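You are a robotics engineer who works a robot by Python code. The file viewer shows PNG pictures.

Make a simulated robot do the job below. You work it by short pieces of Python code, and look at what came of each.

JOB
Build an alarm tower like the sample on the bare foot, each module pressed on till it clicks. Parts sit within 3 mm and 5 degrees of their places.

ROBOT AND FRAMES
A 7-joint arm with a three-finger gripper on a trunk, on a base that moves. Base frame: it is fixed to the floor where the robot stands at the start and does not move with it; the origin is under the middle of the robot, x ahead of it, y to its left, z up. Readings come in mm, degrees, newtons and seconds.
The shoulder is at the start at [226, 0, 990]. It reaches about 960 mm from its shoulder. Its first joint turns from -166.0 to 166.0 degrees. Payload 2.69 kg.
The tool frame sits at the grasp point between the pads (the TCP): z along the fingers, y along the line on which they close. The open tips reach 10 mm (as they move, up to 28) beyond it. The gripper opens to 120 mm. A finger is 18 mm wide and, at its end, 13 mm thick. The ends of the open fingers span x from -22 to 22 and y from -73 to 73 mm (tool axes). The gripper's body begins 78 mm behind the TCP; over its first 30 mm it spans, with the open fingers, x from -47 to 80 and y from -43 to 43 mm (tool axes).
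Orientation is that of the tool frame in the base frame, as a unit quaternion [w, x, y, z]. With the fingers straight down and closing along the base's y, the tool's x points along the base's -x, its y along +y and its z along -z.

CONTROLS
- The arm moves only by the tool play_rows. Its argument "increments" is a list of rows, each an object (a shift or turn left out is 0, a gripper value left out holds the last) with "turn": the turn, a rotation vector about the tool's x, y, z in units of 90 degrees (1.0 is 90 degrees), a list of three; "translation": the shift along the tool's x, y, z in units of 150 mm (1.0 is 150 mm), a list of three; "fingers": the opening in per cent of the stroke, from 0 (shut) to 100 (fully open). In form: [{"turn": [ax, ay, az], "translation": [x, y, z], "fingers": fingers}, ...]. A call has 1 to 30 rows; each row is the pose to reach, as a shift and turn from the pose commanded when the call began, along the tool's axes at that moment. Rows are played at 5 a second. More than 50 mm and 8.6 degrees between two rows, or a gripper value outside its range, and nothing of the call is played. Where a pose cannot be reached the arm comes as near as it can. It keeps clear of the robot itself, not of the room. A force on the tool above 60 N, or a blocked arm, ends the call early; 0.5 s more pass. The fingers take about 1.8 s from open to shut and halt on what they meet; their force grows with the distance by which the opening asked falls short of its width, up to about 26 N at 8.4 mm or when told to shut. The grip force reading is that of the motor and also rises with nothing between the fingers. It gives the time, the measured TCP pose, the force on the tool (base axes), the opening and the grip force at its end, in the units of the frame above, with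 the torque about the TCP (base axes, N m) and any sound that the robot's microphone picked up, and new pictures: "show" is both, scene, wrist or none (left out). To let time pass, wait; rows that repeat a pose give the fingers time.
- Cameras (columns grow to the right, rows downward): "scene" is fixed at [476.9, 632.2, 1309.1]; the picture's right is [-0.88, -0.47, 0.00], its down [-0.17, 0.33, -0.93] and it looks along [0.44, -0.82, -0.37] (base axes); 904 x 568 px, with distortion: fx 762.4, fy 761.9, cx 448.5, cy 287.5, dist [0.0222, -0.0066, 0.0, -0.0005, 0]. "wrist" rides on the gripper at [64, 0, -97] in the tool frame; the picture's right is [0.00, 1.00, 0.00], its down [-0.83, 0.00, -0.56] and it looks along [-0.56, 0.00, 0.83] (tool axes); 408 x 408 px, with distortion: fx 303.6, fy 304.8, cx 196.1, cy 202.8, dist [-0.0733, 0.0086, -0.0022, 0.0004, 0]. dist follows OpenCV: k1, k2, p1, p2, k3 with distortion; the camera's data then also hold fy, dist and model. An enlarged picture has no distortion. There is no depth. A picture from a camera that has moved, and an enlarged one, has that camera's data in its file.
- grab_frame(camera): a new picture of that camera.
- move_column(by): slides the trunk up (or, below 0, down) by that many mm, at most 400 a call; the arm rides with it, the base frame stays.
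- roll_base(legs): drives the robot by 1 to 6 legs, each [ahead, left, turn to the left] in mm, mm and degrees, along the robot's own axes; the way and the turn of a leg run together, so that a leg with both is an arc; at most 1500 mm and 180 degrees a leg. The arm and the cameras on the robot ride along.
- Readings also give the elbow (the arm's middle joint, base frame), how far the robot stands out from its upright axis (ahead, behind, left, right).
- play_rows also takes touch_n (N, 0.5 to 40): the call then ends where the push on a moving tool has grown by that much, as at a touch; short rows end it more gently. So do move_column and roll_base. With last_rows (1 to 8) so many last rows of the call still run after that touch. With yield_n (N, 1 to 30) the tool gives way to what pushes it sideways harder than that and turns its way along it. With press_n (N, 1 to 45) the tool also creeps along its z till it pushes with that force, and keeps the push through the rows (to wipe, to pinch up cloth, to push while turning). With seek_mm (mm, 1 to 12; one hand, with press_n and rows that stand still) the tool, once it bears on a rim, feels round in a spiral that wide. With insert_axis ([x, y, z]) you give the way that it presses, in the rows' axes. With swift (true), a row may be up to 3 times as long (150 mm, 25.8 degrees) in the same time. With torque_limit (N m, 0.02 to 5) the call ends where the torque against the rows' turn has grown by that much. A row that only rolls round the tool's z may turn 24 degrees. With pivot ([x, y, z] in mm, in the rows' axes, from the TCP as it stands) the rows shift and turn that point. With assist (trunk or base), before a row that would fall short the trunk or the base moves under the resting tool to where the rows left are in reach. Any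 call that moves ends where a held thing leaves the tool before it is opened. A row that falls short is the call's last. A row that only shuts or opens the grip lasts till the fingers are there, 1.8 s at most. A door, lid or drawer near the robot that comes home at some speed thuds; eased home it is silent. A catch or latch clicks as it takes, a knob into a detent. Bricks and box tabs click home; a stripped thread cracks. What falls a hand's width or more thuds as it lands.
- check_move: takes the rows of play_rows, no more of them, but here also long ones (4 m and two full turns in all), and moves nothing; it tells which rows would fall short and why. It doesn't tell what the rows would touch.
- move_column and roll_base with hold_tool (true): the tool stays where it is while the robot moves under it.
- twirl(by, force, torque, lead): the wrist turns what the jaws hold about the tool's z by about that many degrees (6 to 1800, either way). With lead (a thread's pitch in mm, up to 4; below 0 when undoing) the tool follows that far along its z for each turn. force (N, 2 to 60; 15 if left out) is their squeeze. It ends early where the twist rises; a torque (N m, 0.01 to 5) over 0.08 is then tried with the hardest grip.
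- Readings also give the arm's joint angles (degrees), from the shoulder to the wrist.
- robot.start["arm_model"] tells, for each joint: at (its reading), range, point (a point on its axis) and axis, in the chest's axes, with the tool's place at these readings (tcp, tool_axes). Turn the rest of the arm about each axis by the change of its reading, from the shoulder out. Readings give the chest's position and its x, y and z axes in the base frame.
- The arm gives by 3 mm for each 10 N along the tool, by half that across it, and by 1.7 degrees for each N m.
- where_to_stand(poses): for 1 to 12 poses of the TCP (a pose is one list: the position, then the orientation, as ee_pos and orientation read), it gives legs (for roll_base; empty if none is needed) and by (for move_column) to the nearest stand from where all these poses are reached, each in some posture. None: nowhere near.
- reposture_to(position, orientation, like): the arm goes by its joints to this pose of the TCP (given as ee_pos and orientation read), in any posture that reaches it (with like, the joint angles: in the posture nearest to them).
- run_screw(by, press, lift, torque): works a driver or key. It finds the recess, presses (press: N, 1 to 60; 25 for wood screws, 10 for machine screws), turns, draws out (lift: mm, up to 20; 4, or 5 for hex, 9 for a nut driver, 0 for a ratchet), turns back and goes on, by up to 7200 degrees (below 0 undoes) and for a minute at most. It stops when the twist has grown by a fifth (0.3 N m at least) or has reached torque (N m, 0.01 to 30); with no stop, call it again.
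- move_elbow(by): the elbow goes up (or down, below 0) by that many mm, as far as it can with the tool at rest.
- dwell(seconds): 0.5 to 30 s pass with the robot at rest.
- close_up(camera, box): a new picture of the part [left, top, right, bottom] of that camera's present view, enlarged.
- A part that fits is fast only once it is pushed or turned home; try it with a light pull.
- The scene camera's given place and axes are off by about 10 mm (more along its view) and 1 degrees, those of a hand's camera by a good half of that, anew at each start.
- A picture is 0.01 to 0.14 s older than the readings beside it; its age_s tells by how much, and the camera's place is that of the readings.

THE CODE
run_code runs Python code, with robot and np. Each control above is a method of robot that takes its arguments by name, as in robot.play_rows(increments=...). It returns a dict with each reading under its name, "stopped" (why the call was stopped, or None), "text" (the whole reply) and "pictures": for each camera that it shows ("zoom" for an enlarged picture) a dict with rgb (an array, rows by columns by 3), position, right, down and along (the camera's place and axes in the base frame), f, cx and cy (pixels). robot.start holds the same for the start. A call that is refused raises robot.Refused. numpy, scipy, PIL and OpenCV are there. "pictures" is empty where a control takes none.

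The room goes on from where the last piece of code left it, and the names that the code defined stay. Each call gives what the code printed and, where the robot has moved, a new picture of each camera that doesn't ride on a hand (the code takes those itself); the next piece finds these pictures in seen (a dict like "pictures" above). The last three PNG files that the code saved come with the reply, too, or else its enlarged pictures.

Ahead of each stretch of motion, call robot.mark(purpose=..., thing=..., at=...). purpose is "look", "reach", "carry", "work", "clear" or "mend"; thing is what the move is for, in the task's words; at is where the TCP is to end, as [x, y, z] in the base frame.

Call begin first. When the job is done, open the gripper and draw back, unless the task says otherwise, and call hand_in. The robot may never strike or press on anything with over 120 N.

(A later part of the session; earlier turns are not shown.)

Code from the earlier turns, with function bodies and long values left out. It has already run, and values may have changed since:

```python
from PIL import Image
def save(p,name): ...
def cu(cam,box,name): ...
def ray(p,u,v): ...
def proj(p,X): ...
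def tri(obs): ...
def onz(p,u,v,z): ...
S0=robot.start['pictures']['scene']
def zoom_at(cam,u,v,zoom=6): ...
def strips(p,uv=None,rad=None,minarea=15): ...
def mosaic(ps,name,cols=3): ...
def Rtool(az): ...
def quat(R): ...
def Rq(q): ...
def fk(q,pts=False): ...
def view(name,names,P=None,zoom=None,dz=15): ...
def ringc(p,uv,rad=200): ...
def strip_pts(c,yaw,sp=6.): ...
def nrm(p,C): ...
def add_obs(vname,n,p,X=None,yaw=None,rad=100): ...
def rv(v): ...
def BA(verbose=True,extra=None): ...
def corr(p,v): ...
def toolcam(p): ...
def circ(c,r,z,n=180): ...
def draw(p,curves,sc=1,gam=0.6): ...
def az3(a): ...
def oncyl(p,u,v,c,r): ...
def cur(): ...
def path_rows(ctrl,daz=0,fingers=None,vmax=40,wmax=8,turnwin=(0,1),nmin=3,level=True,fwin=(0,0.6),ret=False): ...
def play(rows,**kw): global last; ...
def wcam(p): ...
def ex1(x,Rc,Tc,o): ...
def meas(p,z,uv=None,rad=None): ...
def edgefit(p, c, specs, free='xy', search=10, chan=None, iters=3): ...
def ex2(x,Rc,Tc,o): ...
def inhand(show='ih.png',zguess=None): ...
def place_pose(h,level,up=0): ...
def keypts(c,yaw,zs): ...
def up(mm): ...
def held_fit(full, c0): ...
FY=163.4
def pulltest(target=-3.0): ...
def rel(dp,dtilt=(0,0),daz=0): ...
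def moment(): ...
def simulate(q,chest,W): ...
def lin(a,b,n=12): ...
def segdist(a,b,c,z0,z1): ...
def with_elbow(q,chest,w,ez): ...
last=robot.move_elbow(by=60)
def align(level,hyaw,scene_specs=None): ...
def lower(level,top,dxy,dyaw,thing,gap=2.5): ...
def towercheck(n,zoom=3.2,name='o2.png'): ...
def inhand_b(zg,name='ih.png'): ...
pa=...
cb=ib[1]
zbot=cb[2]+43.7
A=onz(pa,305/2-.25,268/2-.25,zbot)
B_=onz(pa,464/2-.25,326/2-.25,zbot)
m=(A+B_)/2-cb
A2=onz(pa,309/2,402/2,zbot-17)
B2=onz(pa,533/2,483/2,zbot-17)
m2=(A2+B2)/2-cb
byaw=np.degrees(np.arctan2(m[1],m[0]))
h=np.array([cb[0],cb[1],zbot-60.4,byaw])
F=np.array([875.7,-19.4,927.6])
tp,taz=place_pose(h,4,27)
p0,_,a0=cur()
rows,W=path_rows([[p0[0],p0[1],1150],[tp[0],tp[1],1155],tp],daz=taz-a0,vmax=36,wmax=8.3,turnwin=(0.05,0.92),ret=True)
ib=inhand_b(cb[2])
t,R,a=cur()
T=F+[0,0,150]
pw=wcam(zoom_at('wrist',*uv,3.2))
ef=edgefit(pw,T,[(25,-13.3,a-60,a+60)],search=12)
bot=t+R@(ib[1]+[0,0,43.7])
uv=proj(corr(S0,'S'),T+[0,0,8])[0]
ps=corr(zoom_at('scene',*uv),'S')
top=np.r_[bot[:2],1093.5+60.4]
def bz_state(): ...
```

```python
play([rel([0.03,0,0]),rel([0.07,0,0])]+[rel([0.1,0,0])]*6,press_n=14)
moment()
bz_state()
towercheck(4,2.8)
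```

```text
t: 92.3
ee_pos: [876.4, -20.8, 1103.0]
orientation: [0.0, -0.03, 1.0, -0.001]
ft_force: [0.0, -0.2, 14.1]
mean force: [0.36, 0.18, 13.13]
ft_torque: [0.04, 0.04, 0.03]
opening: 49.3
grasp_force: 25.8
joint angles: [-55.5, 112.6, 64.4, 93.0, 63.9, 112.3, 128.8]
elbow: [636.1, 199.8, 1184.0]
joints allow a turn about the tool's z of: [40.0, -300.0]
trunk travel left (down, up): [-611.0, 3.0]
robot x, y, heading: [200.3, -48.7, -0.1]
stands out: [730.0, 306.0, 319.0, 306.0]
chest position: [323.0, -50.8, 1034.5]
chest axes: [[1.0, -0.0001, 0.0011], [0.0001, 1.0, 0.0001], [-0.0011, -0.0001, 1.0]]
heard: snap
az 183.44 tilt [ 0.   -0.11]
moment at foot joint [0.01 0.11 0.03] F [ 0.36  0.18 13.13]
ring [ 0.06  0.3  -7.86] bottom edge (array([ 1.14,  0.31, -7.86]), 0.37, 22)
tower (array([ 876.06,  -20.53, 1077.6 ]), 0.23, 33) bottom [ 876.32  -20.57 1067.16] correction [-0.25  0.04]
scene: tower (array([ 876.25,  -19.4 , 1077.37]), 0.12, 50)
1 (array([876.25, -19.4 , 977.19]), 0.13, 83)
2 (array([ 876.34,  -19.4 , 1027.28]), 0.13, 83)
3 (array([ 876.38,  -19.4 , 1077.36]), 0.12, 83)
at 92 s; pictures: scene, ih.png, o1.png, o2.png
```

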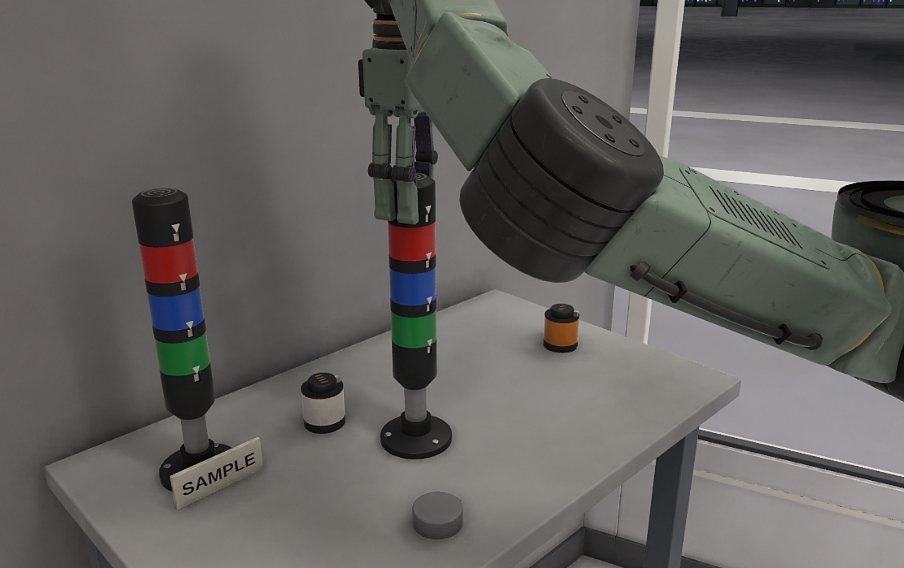

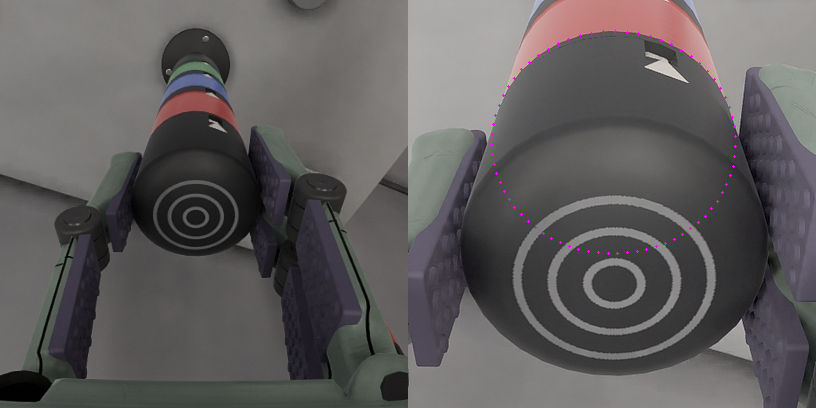

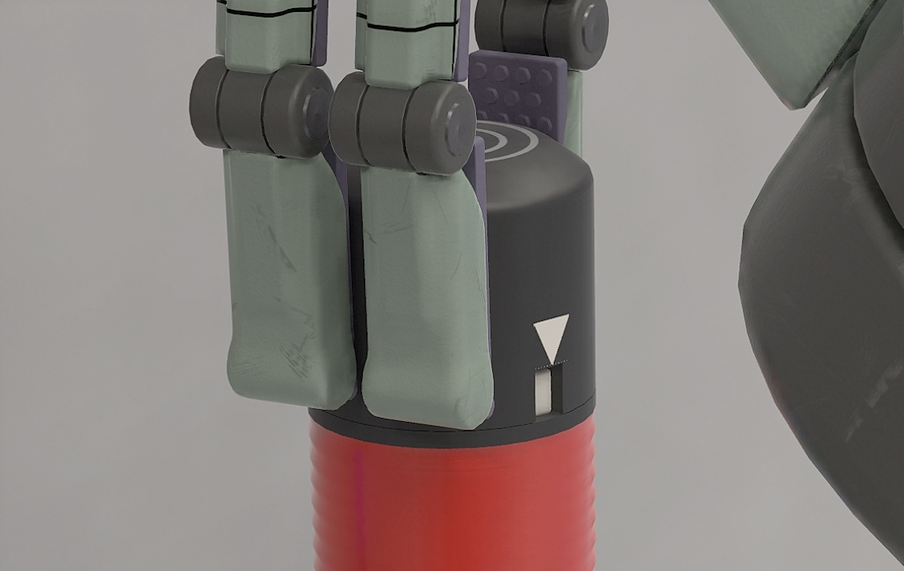

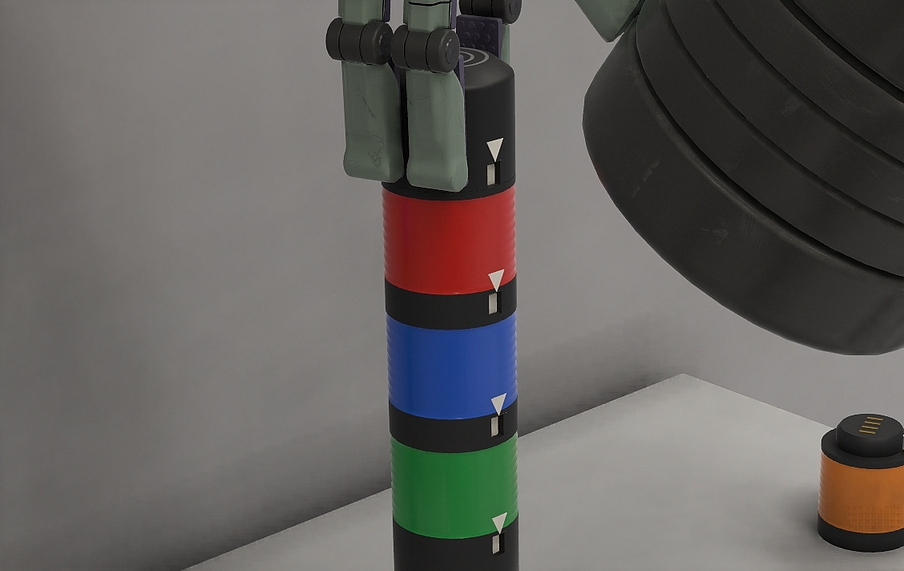

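```python
zs=zoom_at('scene',414,340); ps=corr(zs,'S'); Image.fromarray(draw(ps,[],1,0.7)).save('o1.png')
print(edgefit(ps,F+[0,-0.1,50],[(25,-49.4,50,150),(25,-13.3,50,190)],free='xz',search=8))
zsam=zoom_at('scene',166,235); Image.fromarray(draw(zsam,[],1,0.7)).save('o2.png')
towercheck(3,3.2,'o3.png')
```

```text
(array([876.22, -19.5 , 977.18]), 0.25, 79)
1 (array([876.2 , -19.4 , 977.24]), 0.13, 83)
2 (array([ 876.27,  -19.4 , 1027.33]), 0.13, 83)
3 (array([ 876.37,  -19.4 , 1077.41]), 0.13, 83)
at 92 s; pictures: o1.png, o2.png, o3.png
```

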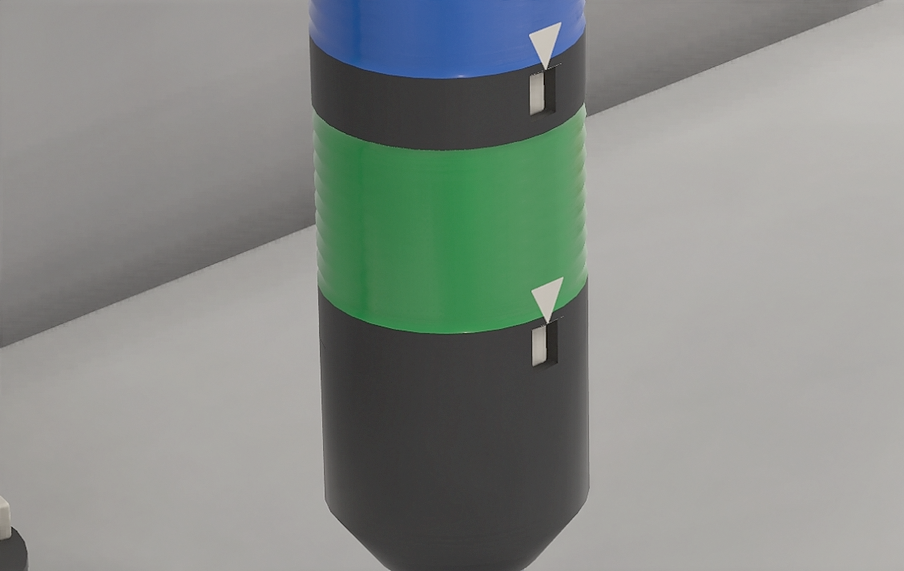

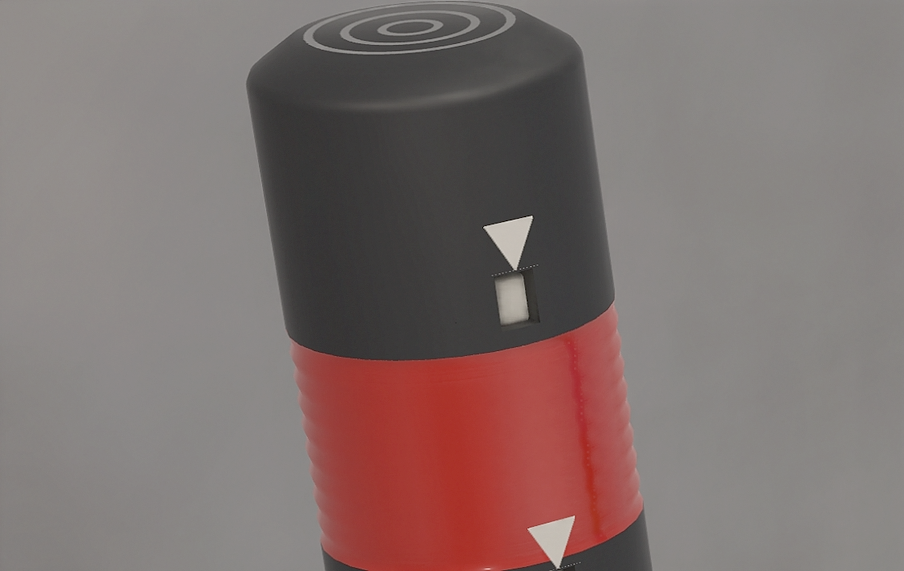

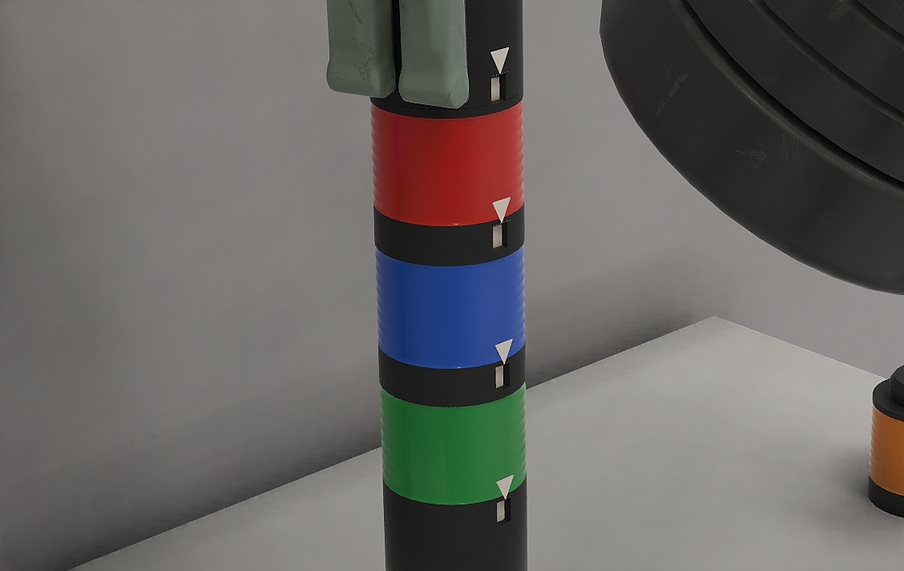

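```python
play([rel([-0.02,0,2.4]),rel([-0.04,0,4.0])]+[rel([-0.05,0,4.5])]*5)
M=moment()
def joints():
    zs=zoom_at('scene',414,340); ps=corr(zs,'S'); a_=draw(ps,[],1,0.7)[:,250:650]
    print('green',edgefit(ps,F+[0,-0.1,50],[(25,-49.4,50,150),(25,-13.3,50,190)],free='xz',search=8))
    zs=zoom_at('scene',*uv); ps=corr(zs,'S'); b_=draw(ps,[],1,0.7)[:,250:650]
    print('red',edgefit(ps,T,[(25,-13.3,45,195),(25,-49.4,45,145)],free='xz',search=8))
    g=zs['rgb'].astype(float).mean(2)[290:362,520:580]; w=np.clip(g-90,0,60); ys,xs=np.mgrid[290:362,520:580]; print('buzzer arrow',(w*xs).sum()/w.sum(),(w*ys).sum()/w.sum())
    Image.fromarray(np.hstack([a_,b_])).resize((1200,856),Image.LANCZOS).save('o1.png')
joints()
```

```text
t: 93.8
ee_pos: [876.5, -20.9, 1103.0]
orientation: [-0.001, -0.03, 1.0, 0.0]
ft_force: [1.8, -0.4, 2.7]
mean force: [0.59, 0.12, 2.45]
ft_torque: [0.03, 0.0, -0.05]
opening: 49.3
grasp_force: 25.3
joint angles: [-55.6, 112.7, 64.3, 93.0, 63.8, 112.4, 128.7]
elbow: [635.0, 200.2, 1186.8]
joints allow a turn about the tool's z of: [40.0, -300.0]
trunk travel left (down, up): [-611.0, 3.0]
robot x, y, heading: [200.3, -48.7, -0.1]
stands out: [731.0, 306.0, 319.0, 306.0]
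chest position: [322.8, -48.4, 1032.5]
chest axes: [[1.0, 0.0, 0.0002], [0.0, 1.0, 0.0], [-0.0002, 0.0, 1.0]]
az 183.44 tilt [-0.11 -0.  ]
moment at foot joint [ 0.01  0.11 -0.05] F [0.59 0.12 2.45]
green (array([876.19, -19.5 , 977.2 ]), 0.25, 79)
red (array([ 876.31,  -19.4 , 1077.39]), 0.13, 50)
buzzer arrow 551.0812316833814 333.64937622670936
at 94 s; pictures: scene, o1.png
```

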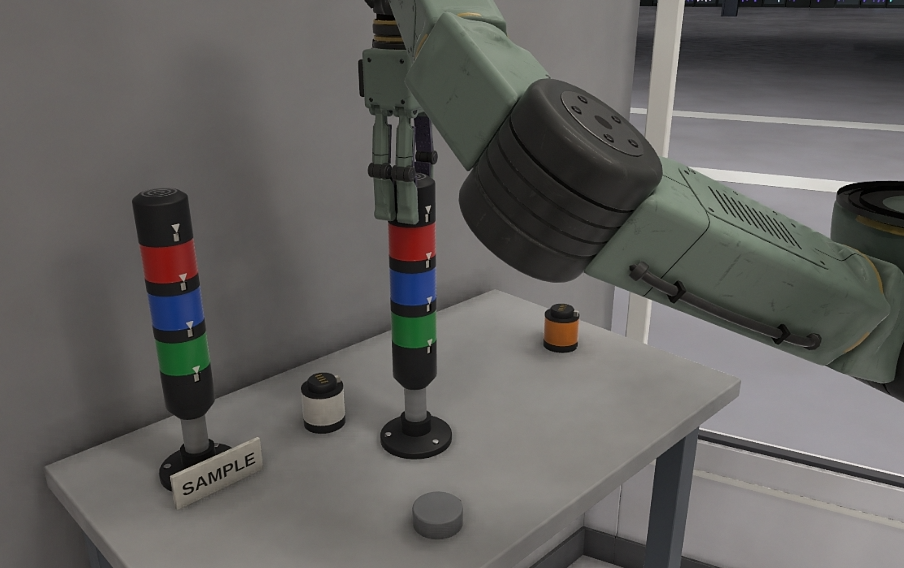

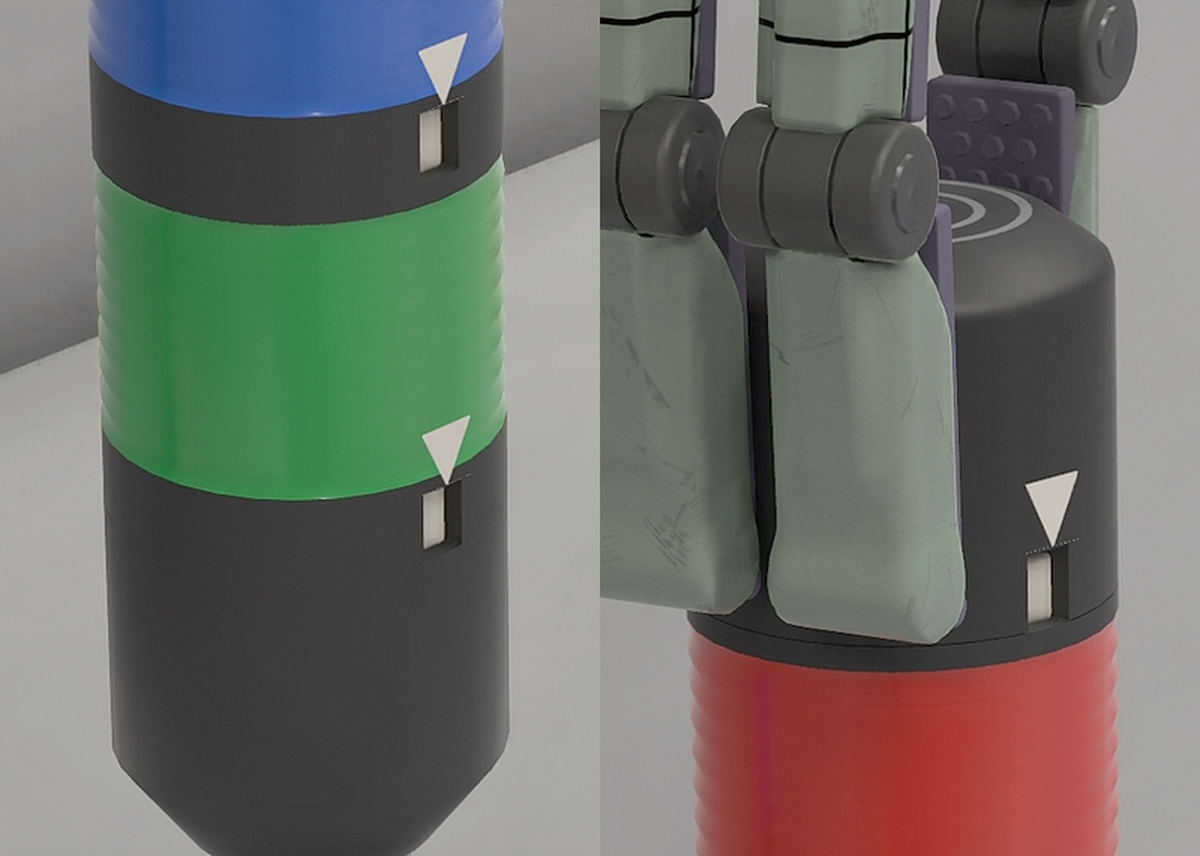

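```python
play([rel([0.02,0,1.3])]+[rel([0.03,0,2.6])]*5)
M=moment()
joints()
```

```text
t: 95.1
ee_pos: [877.3, -20.9, 1103.4]
orientation: [-0.003, -0.029, 1.0, -0.002]
ft_force: [-1.5, -1.0, -6.6]
mean force: [-1.1, -0.66, -5.21]
ft_torque: [0.01, 0.05, 0.0]
opening: 49.3
grasp_force: 25.2
joint angles: [-55.5, 112.7, 64.3, 92.7, 63.7, 112.5, 128.8]
elbow: [635.4, 200.6, 1187.0]
joints allow a turn about the tool's z of: [40.0, -300.0]
trunk travel left (down, up): [-611.0, 3.0]
robot x, y, heading: [200.3, -48.7, -0.1]
stands out: [732.0, 306.0, 319.0, 306.0]
chest position: [323.1, -48.4, 1032.4]
chest axes: [[1.0, 0.0, -0.0003], [0.0, 1.0, 0.0], [0.0003, 0.0, 1.0]]
az 183.32 tilt [-0.34 -0.24]
moment at foot joint [ 0.13 -0.15  0.  ] F [-1.1  -0.66 -5.21]
green (array([876.24, -19.5 , 977.19]), 0.24, 79)
red (array([ 877.02,  -19.4 , 1077.38]), 0.13, 50)
buzzer arrow 548.0469222703806 332.640449588278
at 95 s; pictures: scene, o1.png
```

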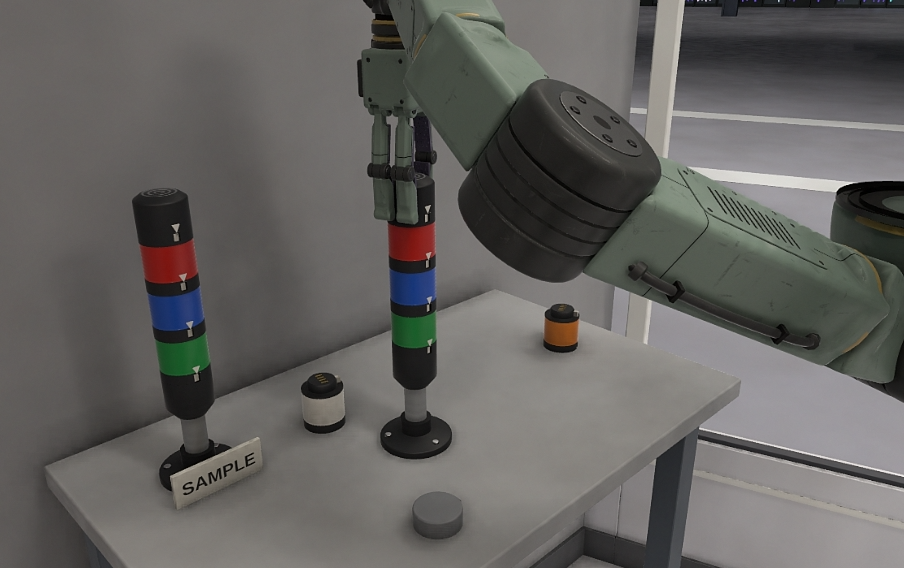

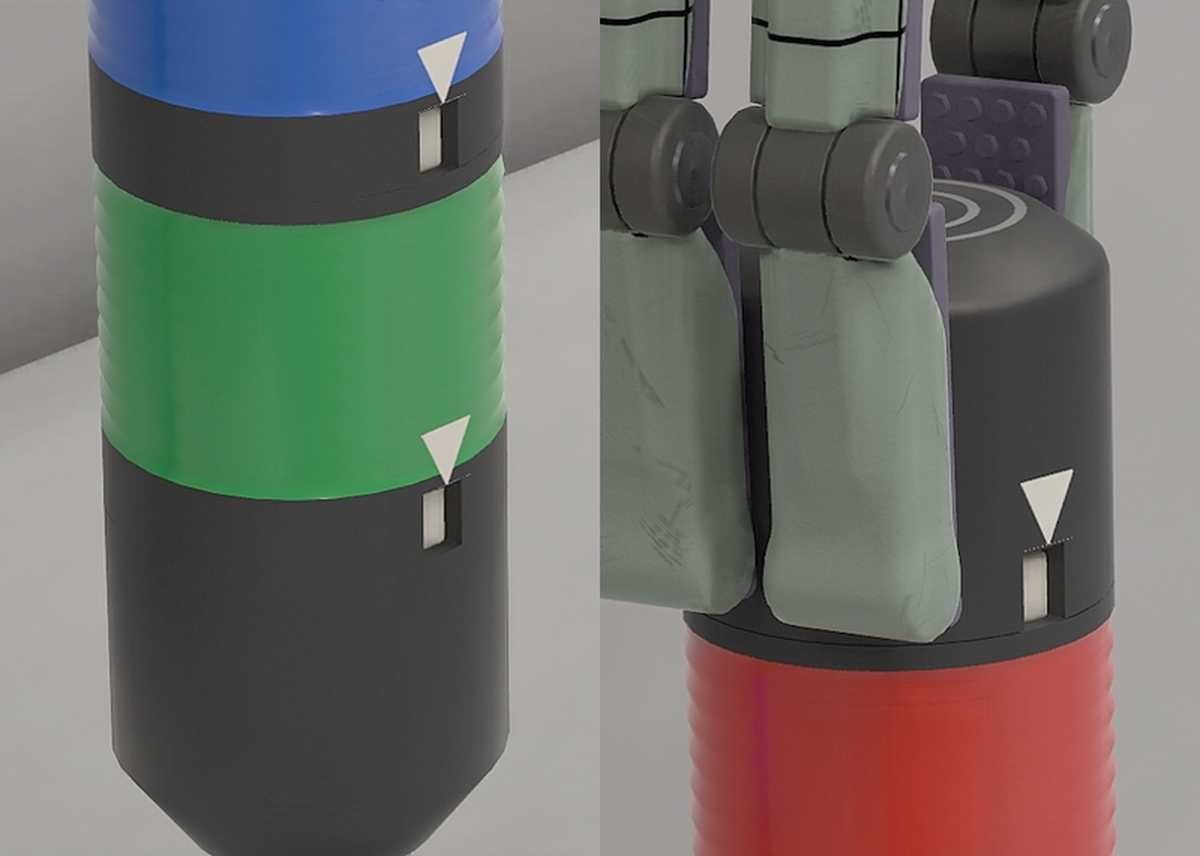

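```python
play([{}]*7,press_n=18)
M=moment()
joints()
```

```text
t: 96.7
ee_pos: [876.2, -20.2, 1102.0]
orientation: [0.0, -0.029, 1.0, -0.001]
ft_force: [0.7, -0.6, 16.9]
mean force: [0.45, -0.09, 14.55]
ft_torque: [0.07, 0.03, 0.02]
opening: 49.3
grasp_force: 25.7
joint angles: [-55.6, 112.5, 64.2, 93.1, 64.1, 112.3, 128.7]
elbow: [633.8, 201.4, 1186.4]
joints allow a turn about the tool's z of: [40.0, -300.0]
trunk travel left (down, up): [-611.0, 3.0]
robot x, y, heading: [200.3, -48.7, -0.1]
stands out: [730.0, 306.0, 320.0, 306.0]
chest position: [322.8, -49.6, 1034.7]
chest axes: [[1.0, 0.0, 0.0012], [0.0, 1.0, 0.0001], [-0.0012, -0.0001, 1.0]]
az 183.32 tilt [ 0.   -0.11]
moment at foot joint [0.09 0.11 0.02] F [ 0.45 -0.09 14.55]
green (array([876.2 , -19.5 , 977.19]), 0.24, 79)
red (array([ 876.26,  -19.4 , 1077.37]), 0.13, 50)
buzzer arrow 551.4538477578008 333.8935838193057
at 97 s; pictures: scene, o1.png
```

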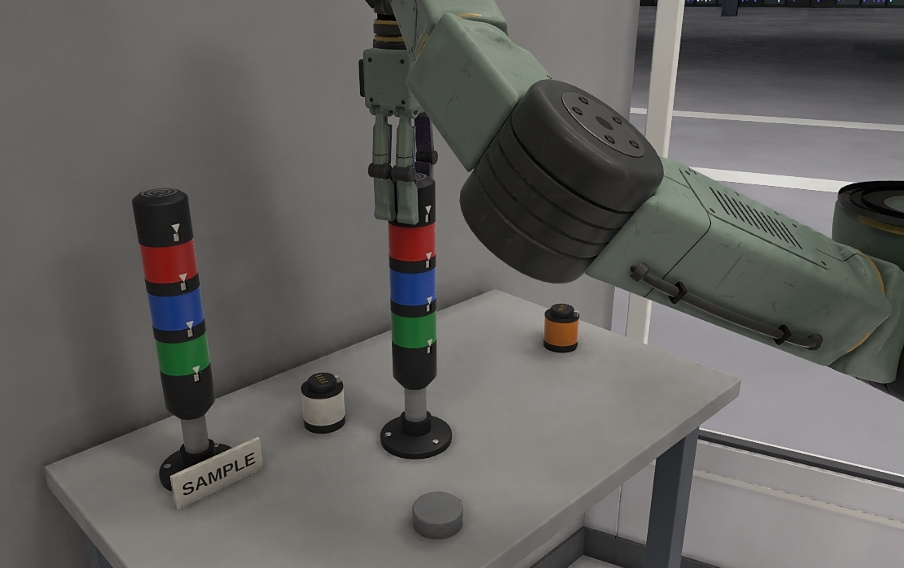

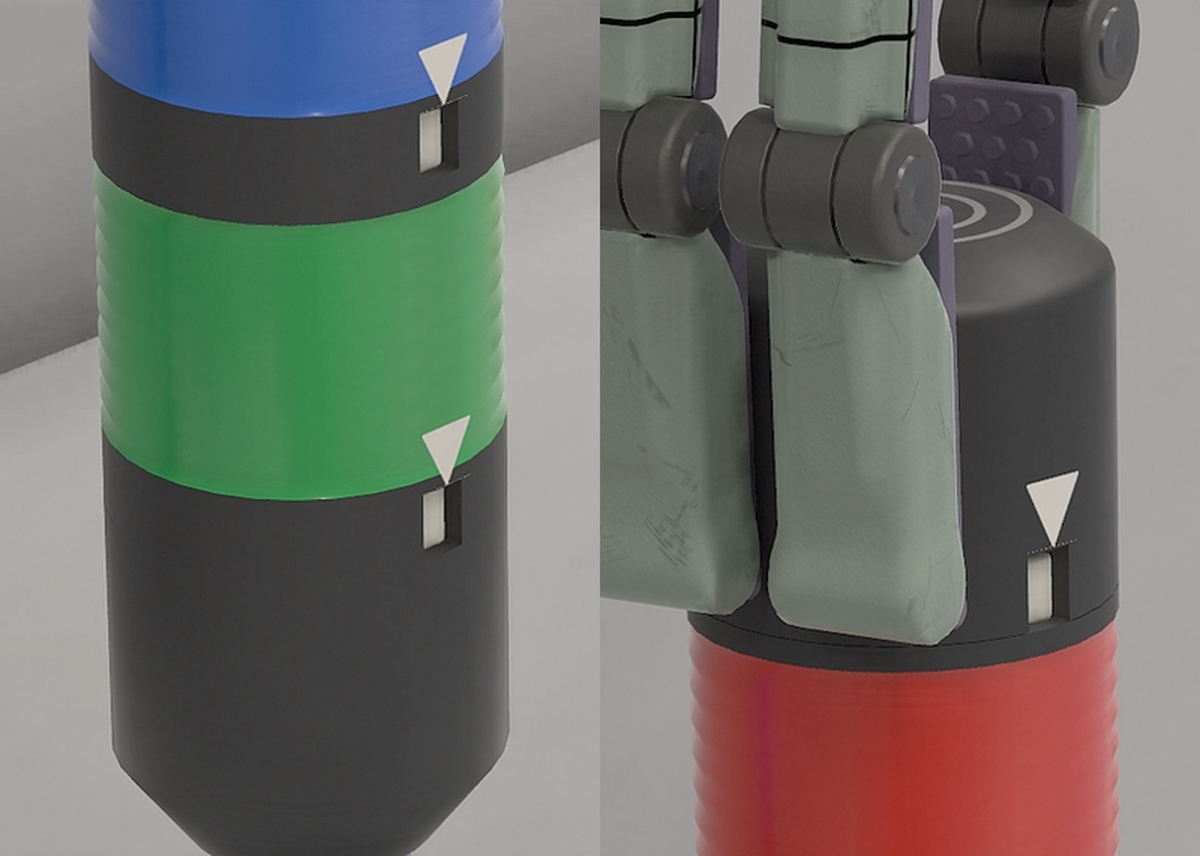

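```python
t,R,a=cur()
end=[720,-30,1135]
robot.mark(purpose='clear',thing='buzzer module',at=[float(v) for v in end])
r1=rel([-0.03,-0.04,5.0])
play([rel([-0.02,-0.02,3.0]),r1,dict(r1,fingers=70)])
t,R,a=cur()
rows,W=path_rows([[t[0]-12,t[1]-0.7,1160],end],fingers=100,vmax=32,ret=True); print(W)
c=robot.check_move(increments=rows)['text']; print(c)
if 'pop' not in last['text'] and 'every row' in c: play(rows)
joints()
uvm=proj(corr(S0,'S'),[960,60,960])[0]; save(zoom_at('scene',290,330,1.6),'o2.png')
```

```text
t: 98.0
ee_pos: [877.8, -20.4, 1098.2]
orientation: [0.0, -0.029, 1.0, -0.001]
ft_force: [-0.6, -1.2, 0.7]
ft_torque: [0.01, 0.01, -0.01]
opening: 84.4
grasp_force: 0.0
joint angles: [-55.7, 112.3, 64.4, 93.5, 64.3, 112.0, 128.6]
elbow: [632.2, 204.7, 1184.4]
joints allow a turn about the tool's z of: [40.0, -300.0]
trunk travel left (down, up): [-611.0, 3.0]
robot x, y, heading: [200.3, -48.7, -0.1]
stands out: [731.0, 306.0, 321.0, 306.0]
chest position: [323.8, -49.0, 1034.2]
chest axes: [[1.0, 0.0, 0.0], [0.0, 1.0, 0.0], [0.0, 0.0, 1.0]]
az 183.32 tilt [ 0.   -0.11]
[[ 874.34  -20.61 1109.11  183.32]
 [ 859.85  -21.48 1126.55  183.32]
 [ 833.77  -23.06 1137.96  183.32]
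 [ 805.45  -24.79 1141.88  183.32]
 [ 776.83  -26.53 1141.75  183.32]
 [ 748.32  -28.27 1139.19  183.32]
 [ 729.42  -29.43 1136.55  183.32]
 [ 720.    -30.   1135.    183.32]]
every row is in reach
t: 100.1
ee_pos: [719.4, -31.5, 1135.2]
orientation: [0.0, -0.031, 1.0, -0.001]
ft_force: [-0.4, 0.5, -0.4]
ft_torque: [0.01, 0.03, 0.02]
opening: 119.9
grasp_force: 0.0
joint angles: [-70.4, 113.7, 46.1, 114.4, 46.4, 114.4, 113.0]
elbow: [554.9, 242.1, 1199.2]
joints allow a turn about the tool's z of: [60.0, -10.0]
trunk travel left (down, up): [-611.0, 3.0]
robot x, y, heading: [200.3, -48.7, -0.1]
stands out: [570.0, 306.0, 360.0, 306.0]
chest position: [323.6, -50.1, 1032.8]
chest axes: [[1.0, 0.0, 0.0], [0.0, 1.0, -0.0001], [0.0, 0.0001, 1.0]]
az 183.55 tilt [ 0.   -0.11]
green (array([876.19, -19.5 , 977.2 ]), 0.24, 79)
red (array([ 876.33,  -19.4 , 1077.41]), 0.13, 50)
buzzer arrow 551.0068837119833 333.5478459202671
at 100 s; pictures: scene, o1.png, o2.png
```

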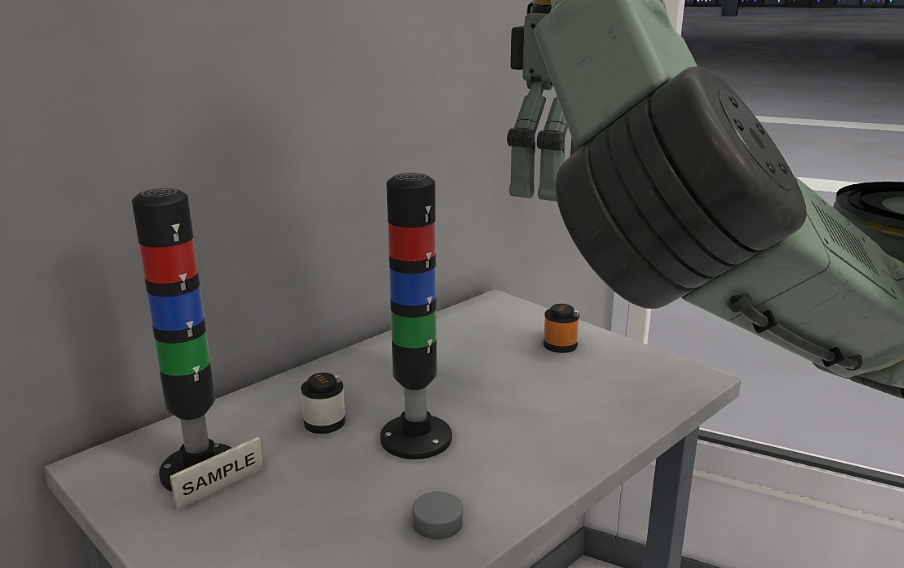

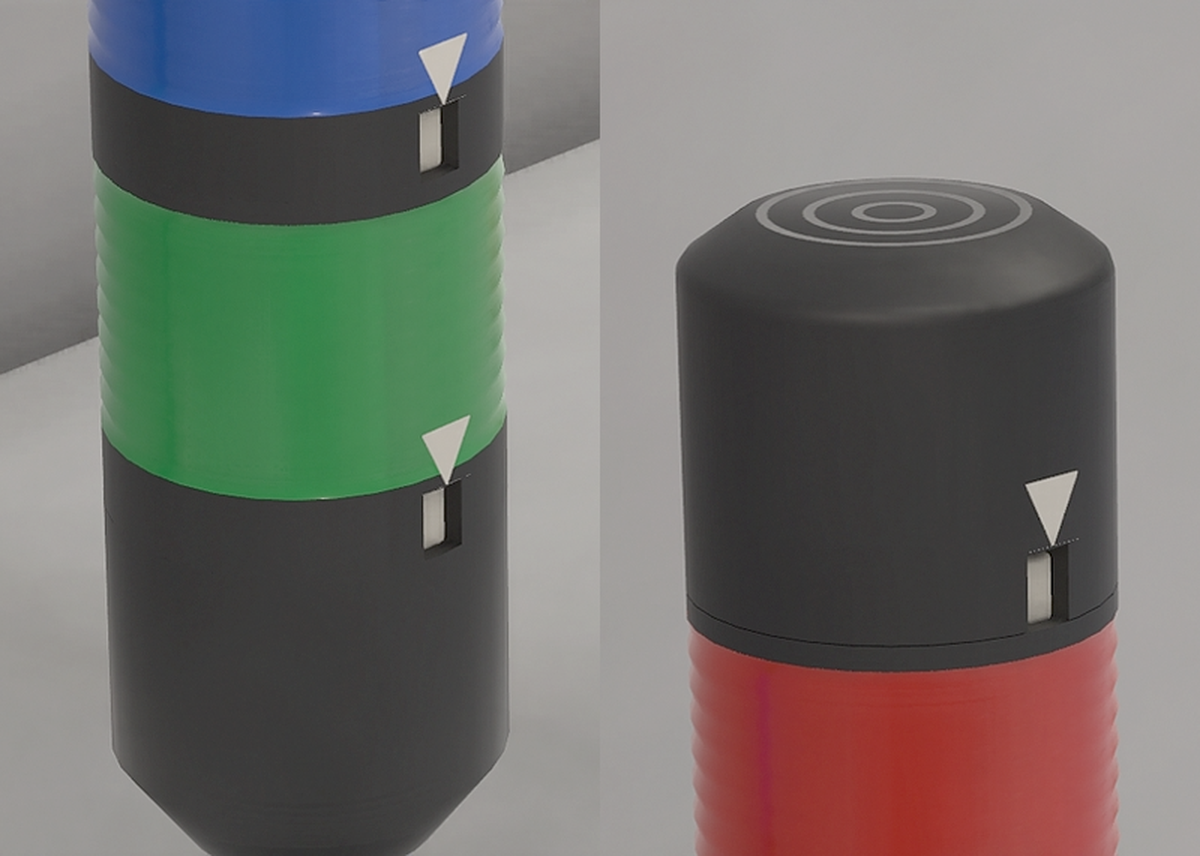

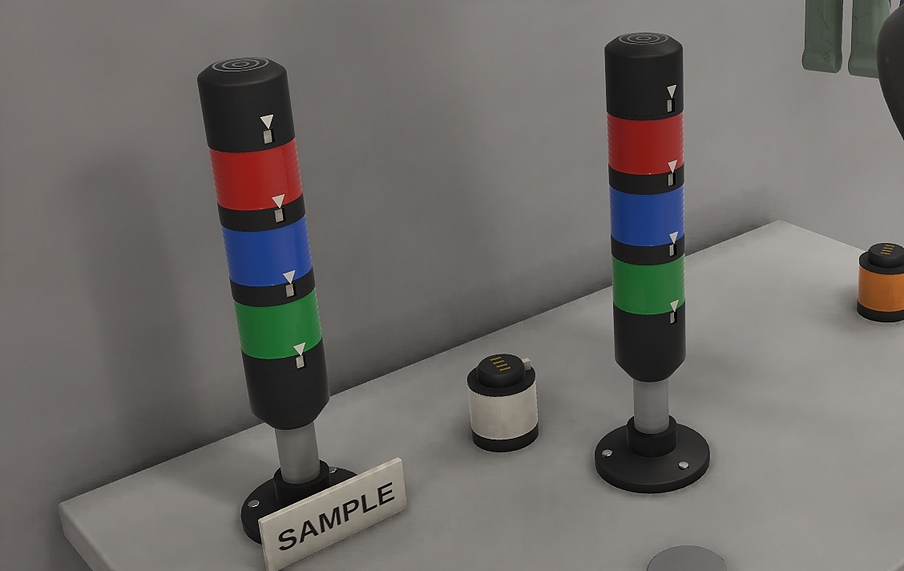

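Request:
hand_in()

```text
Handed in.
```

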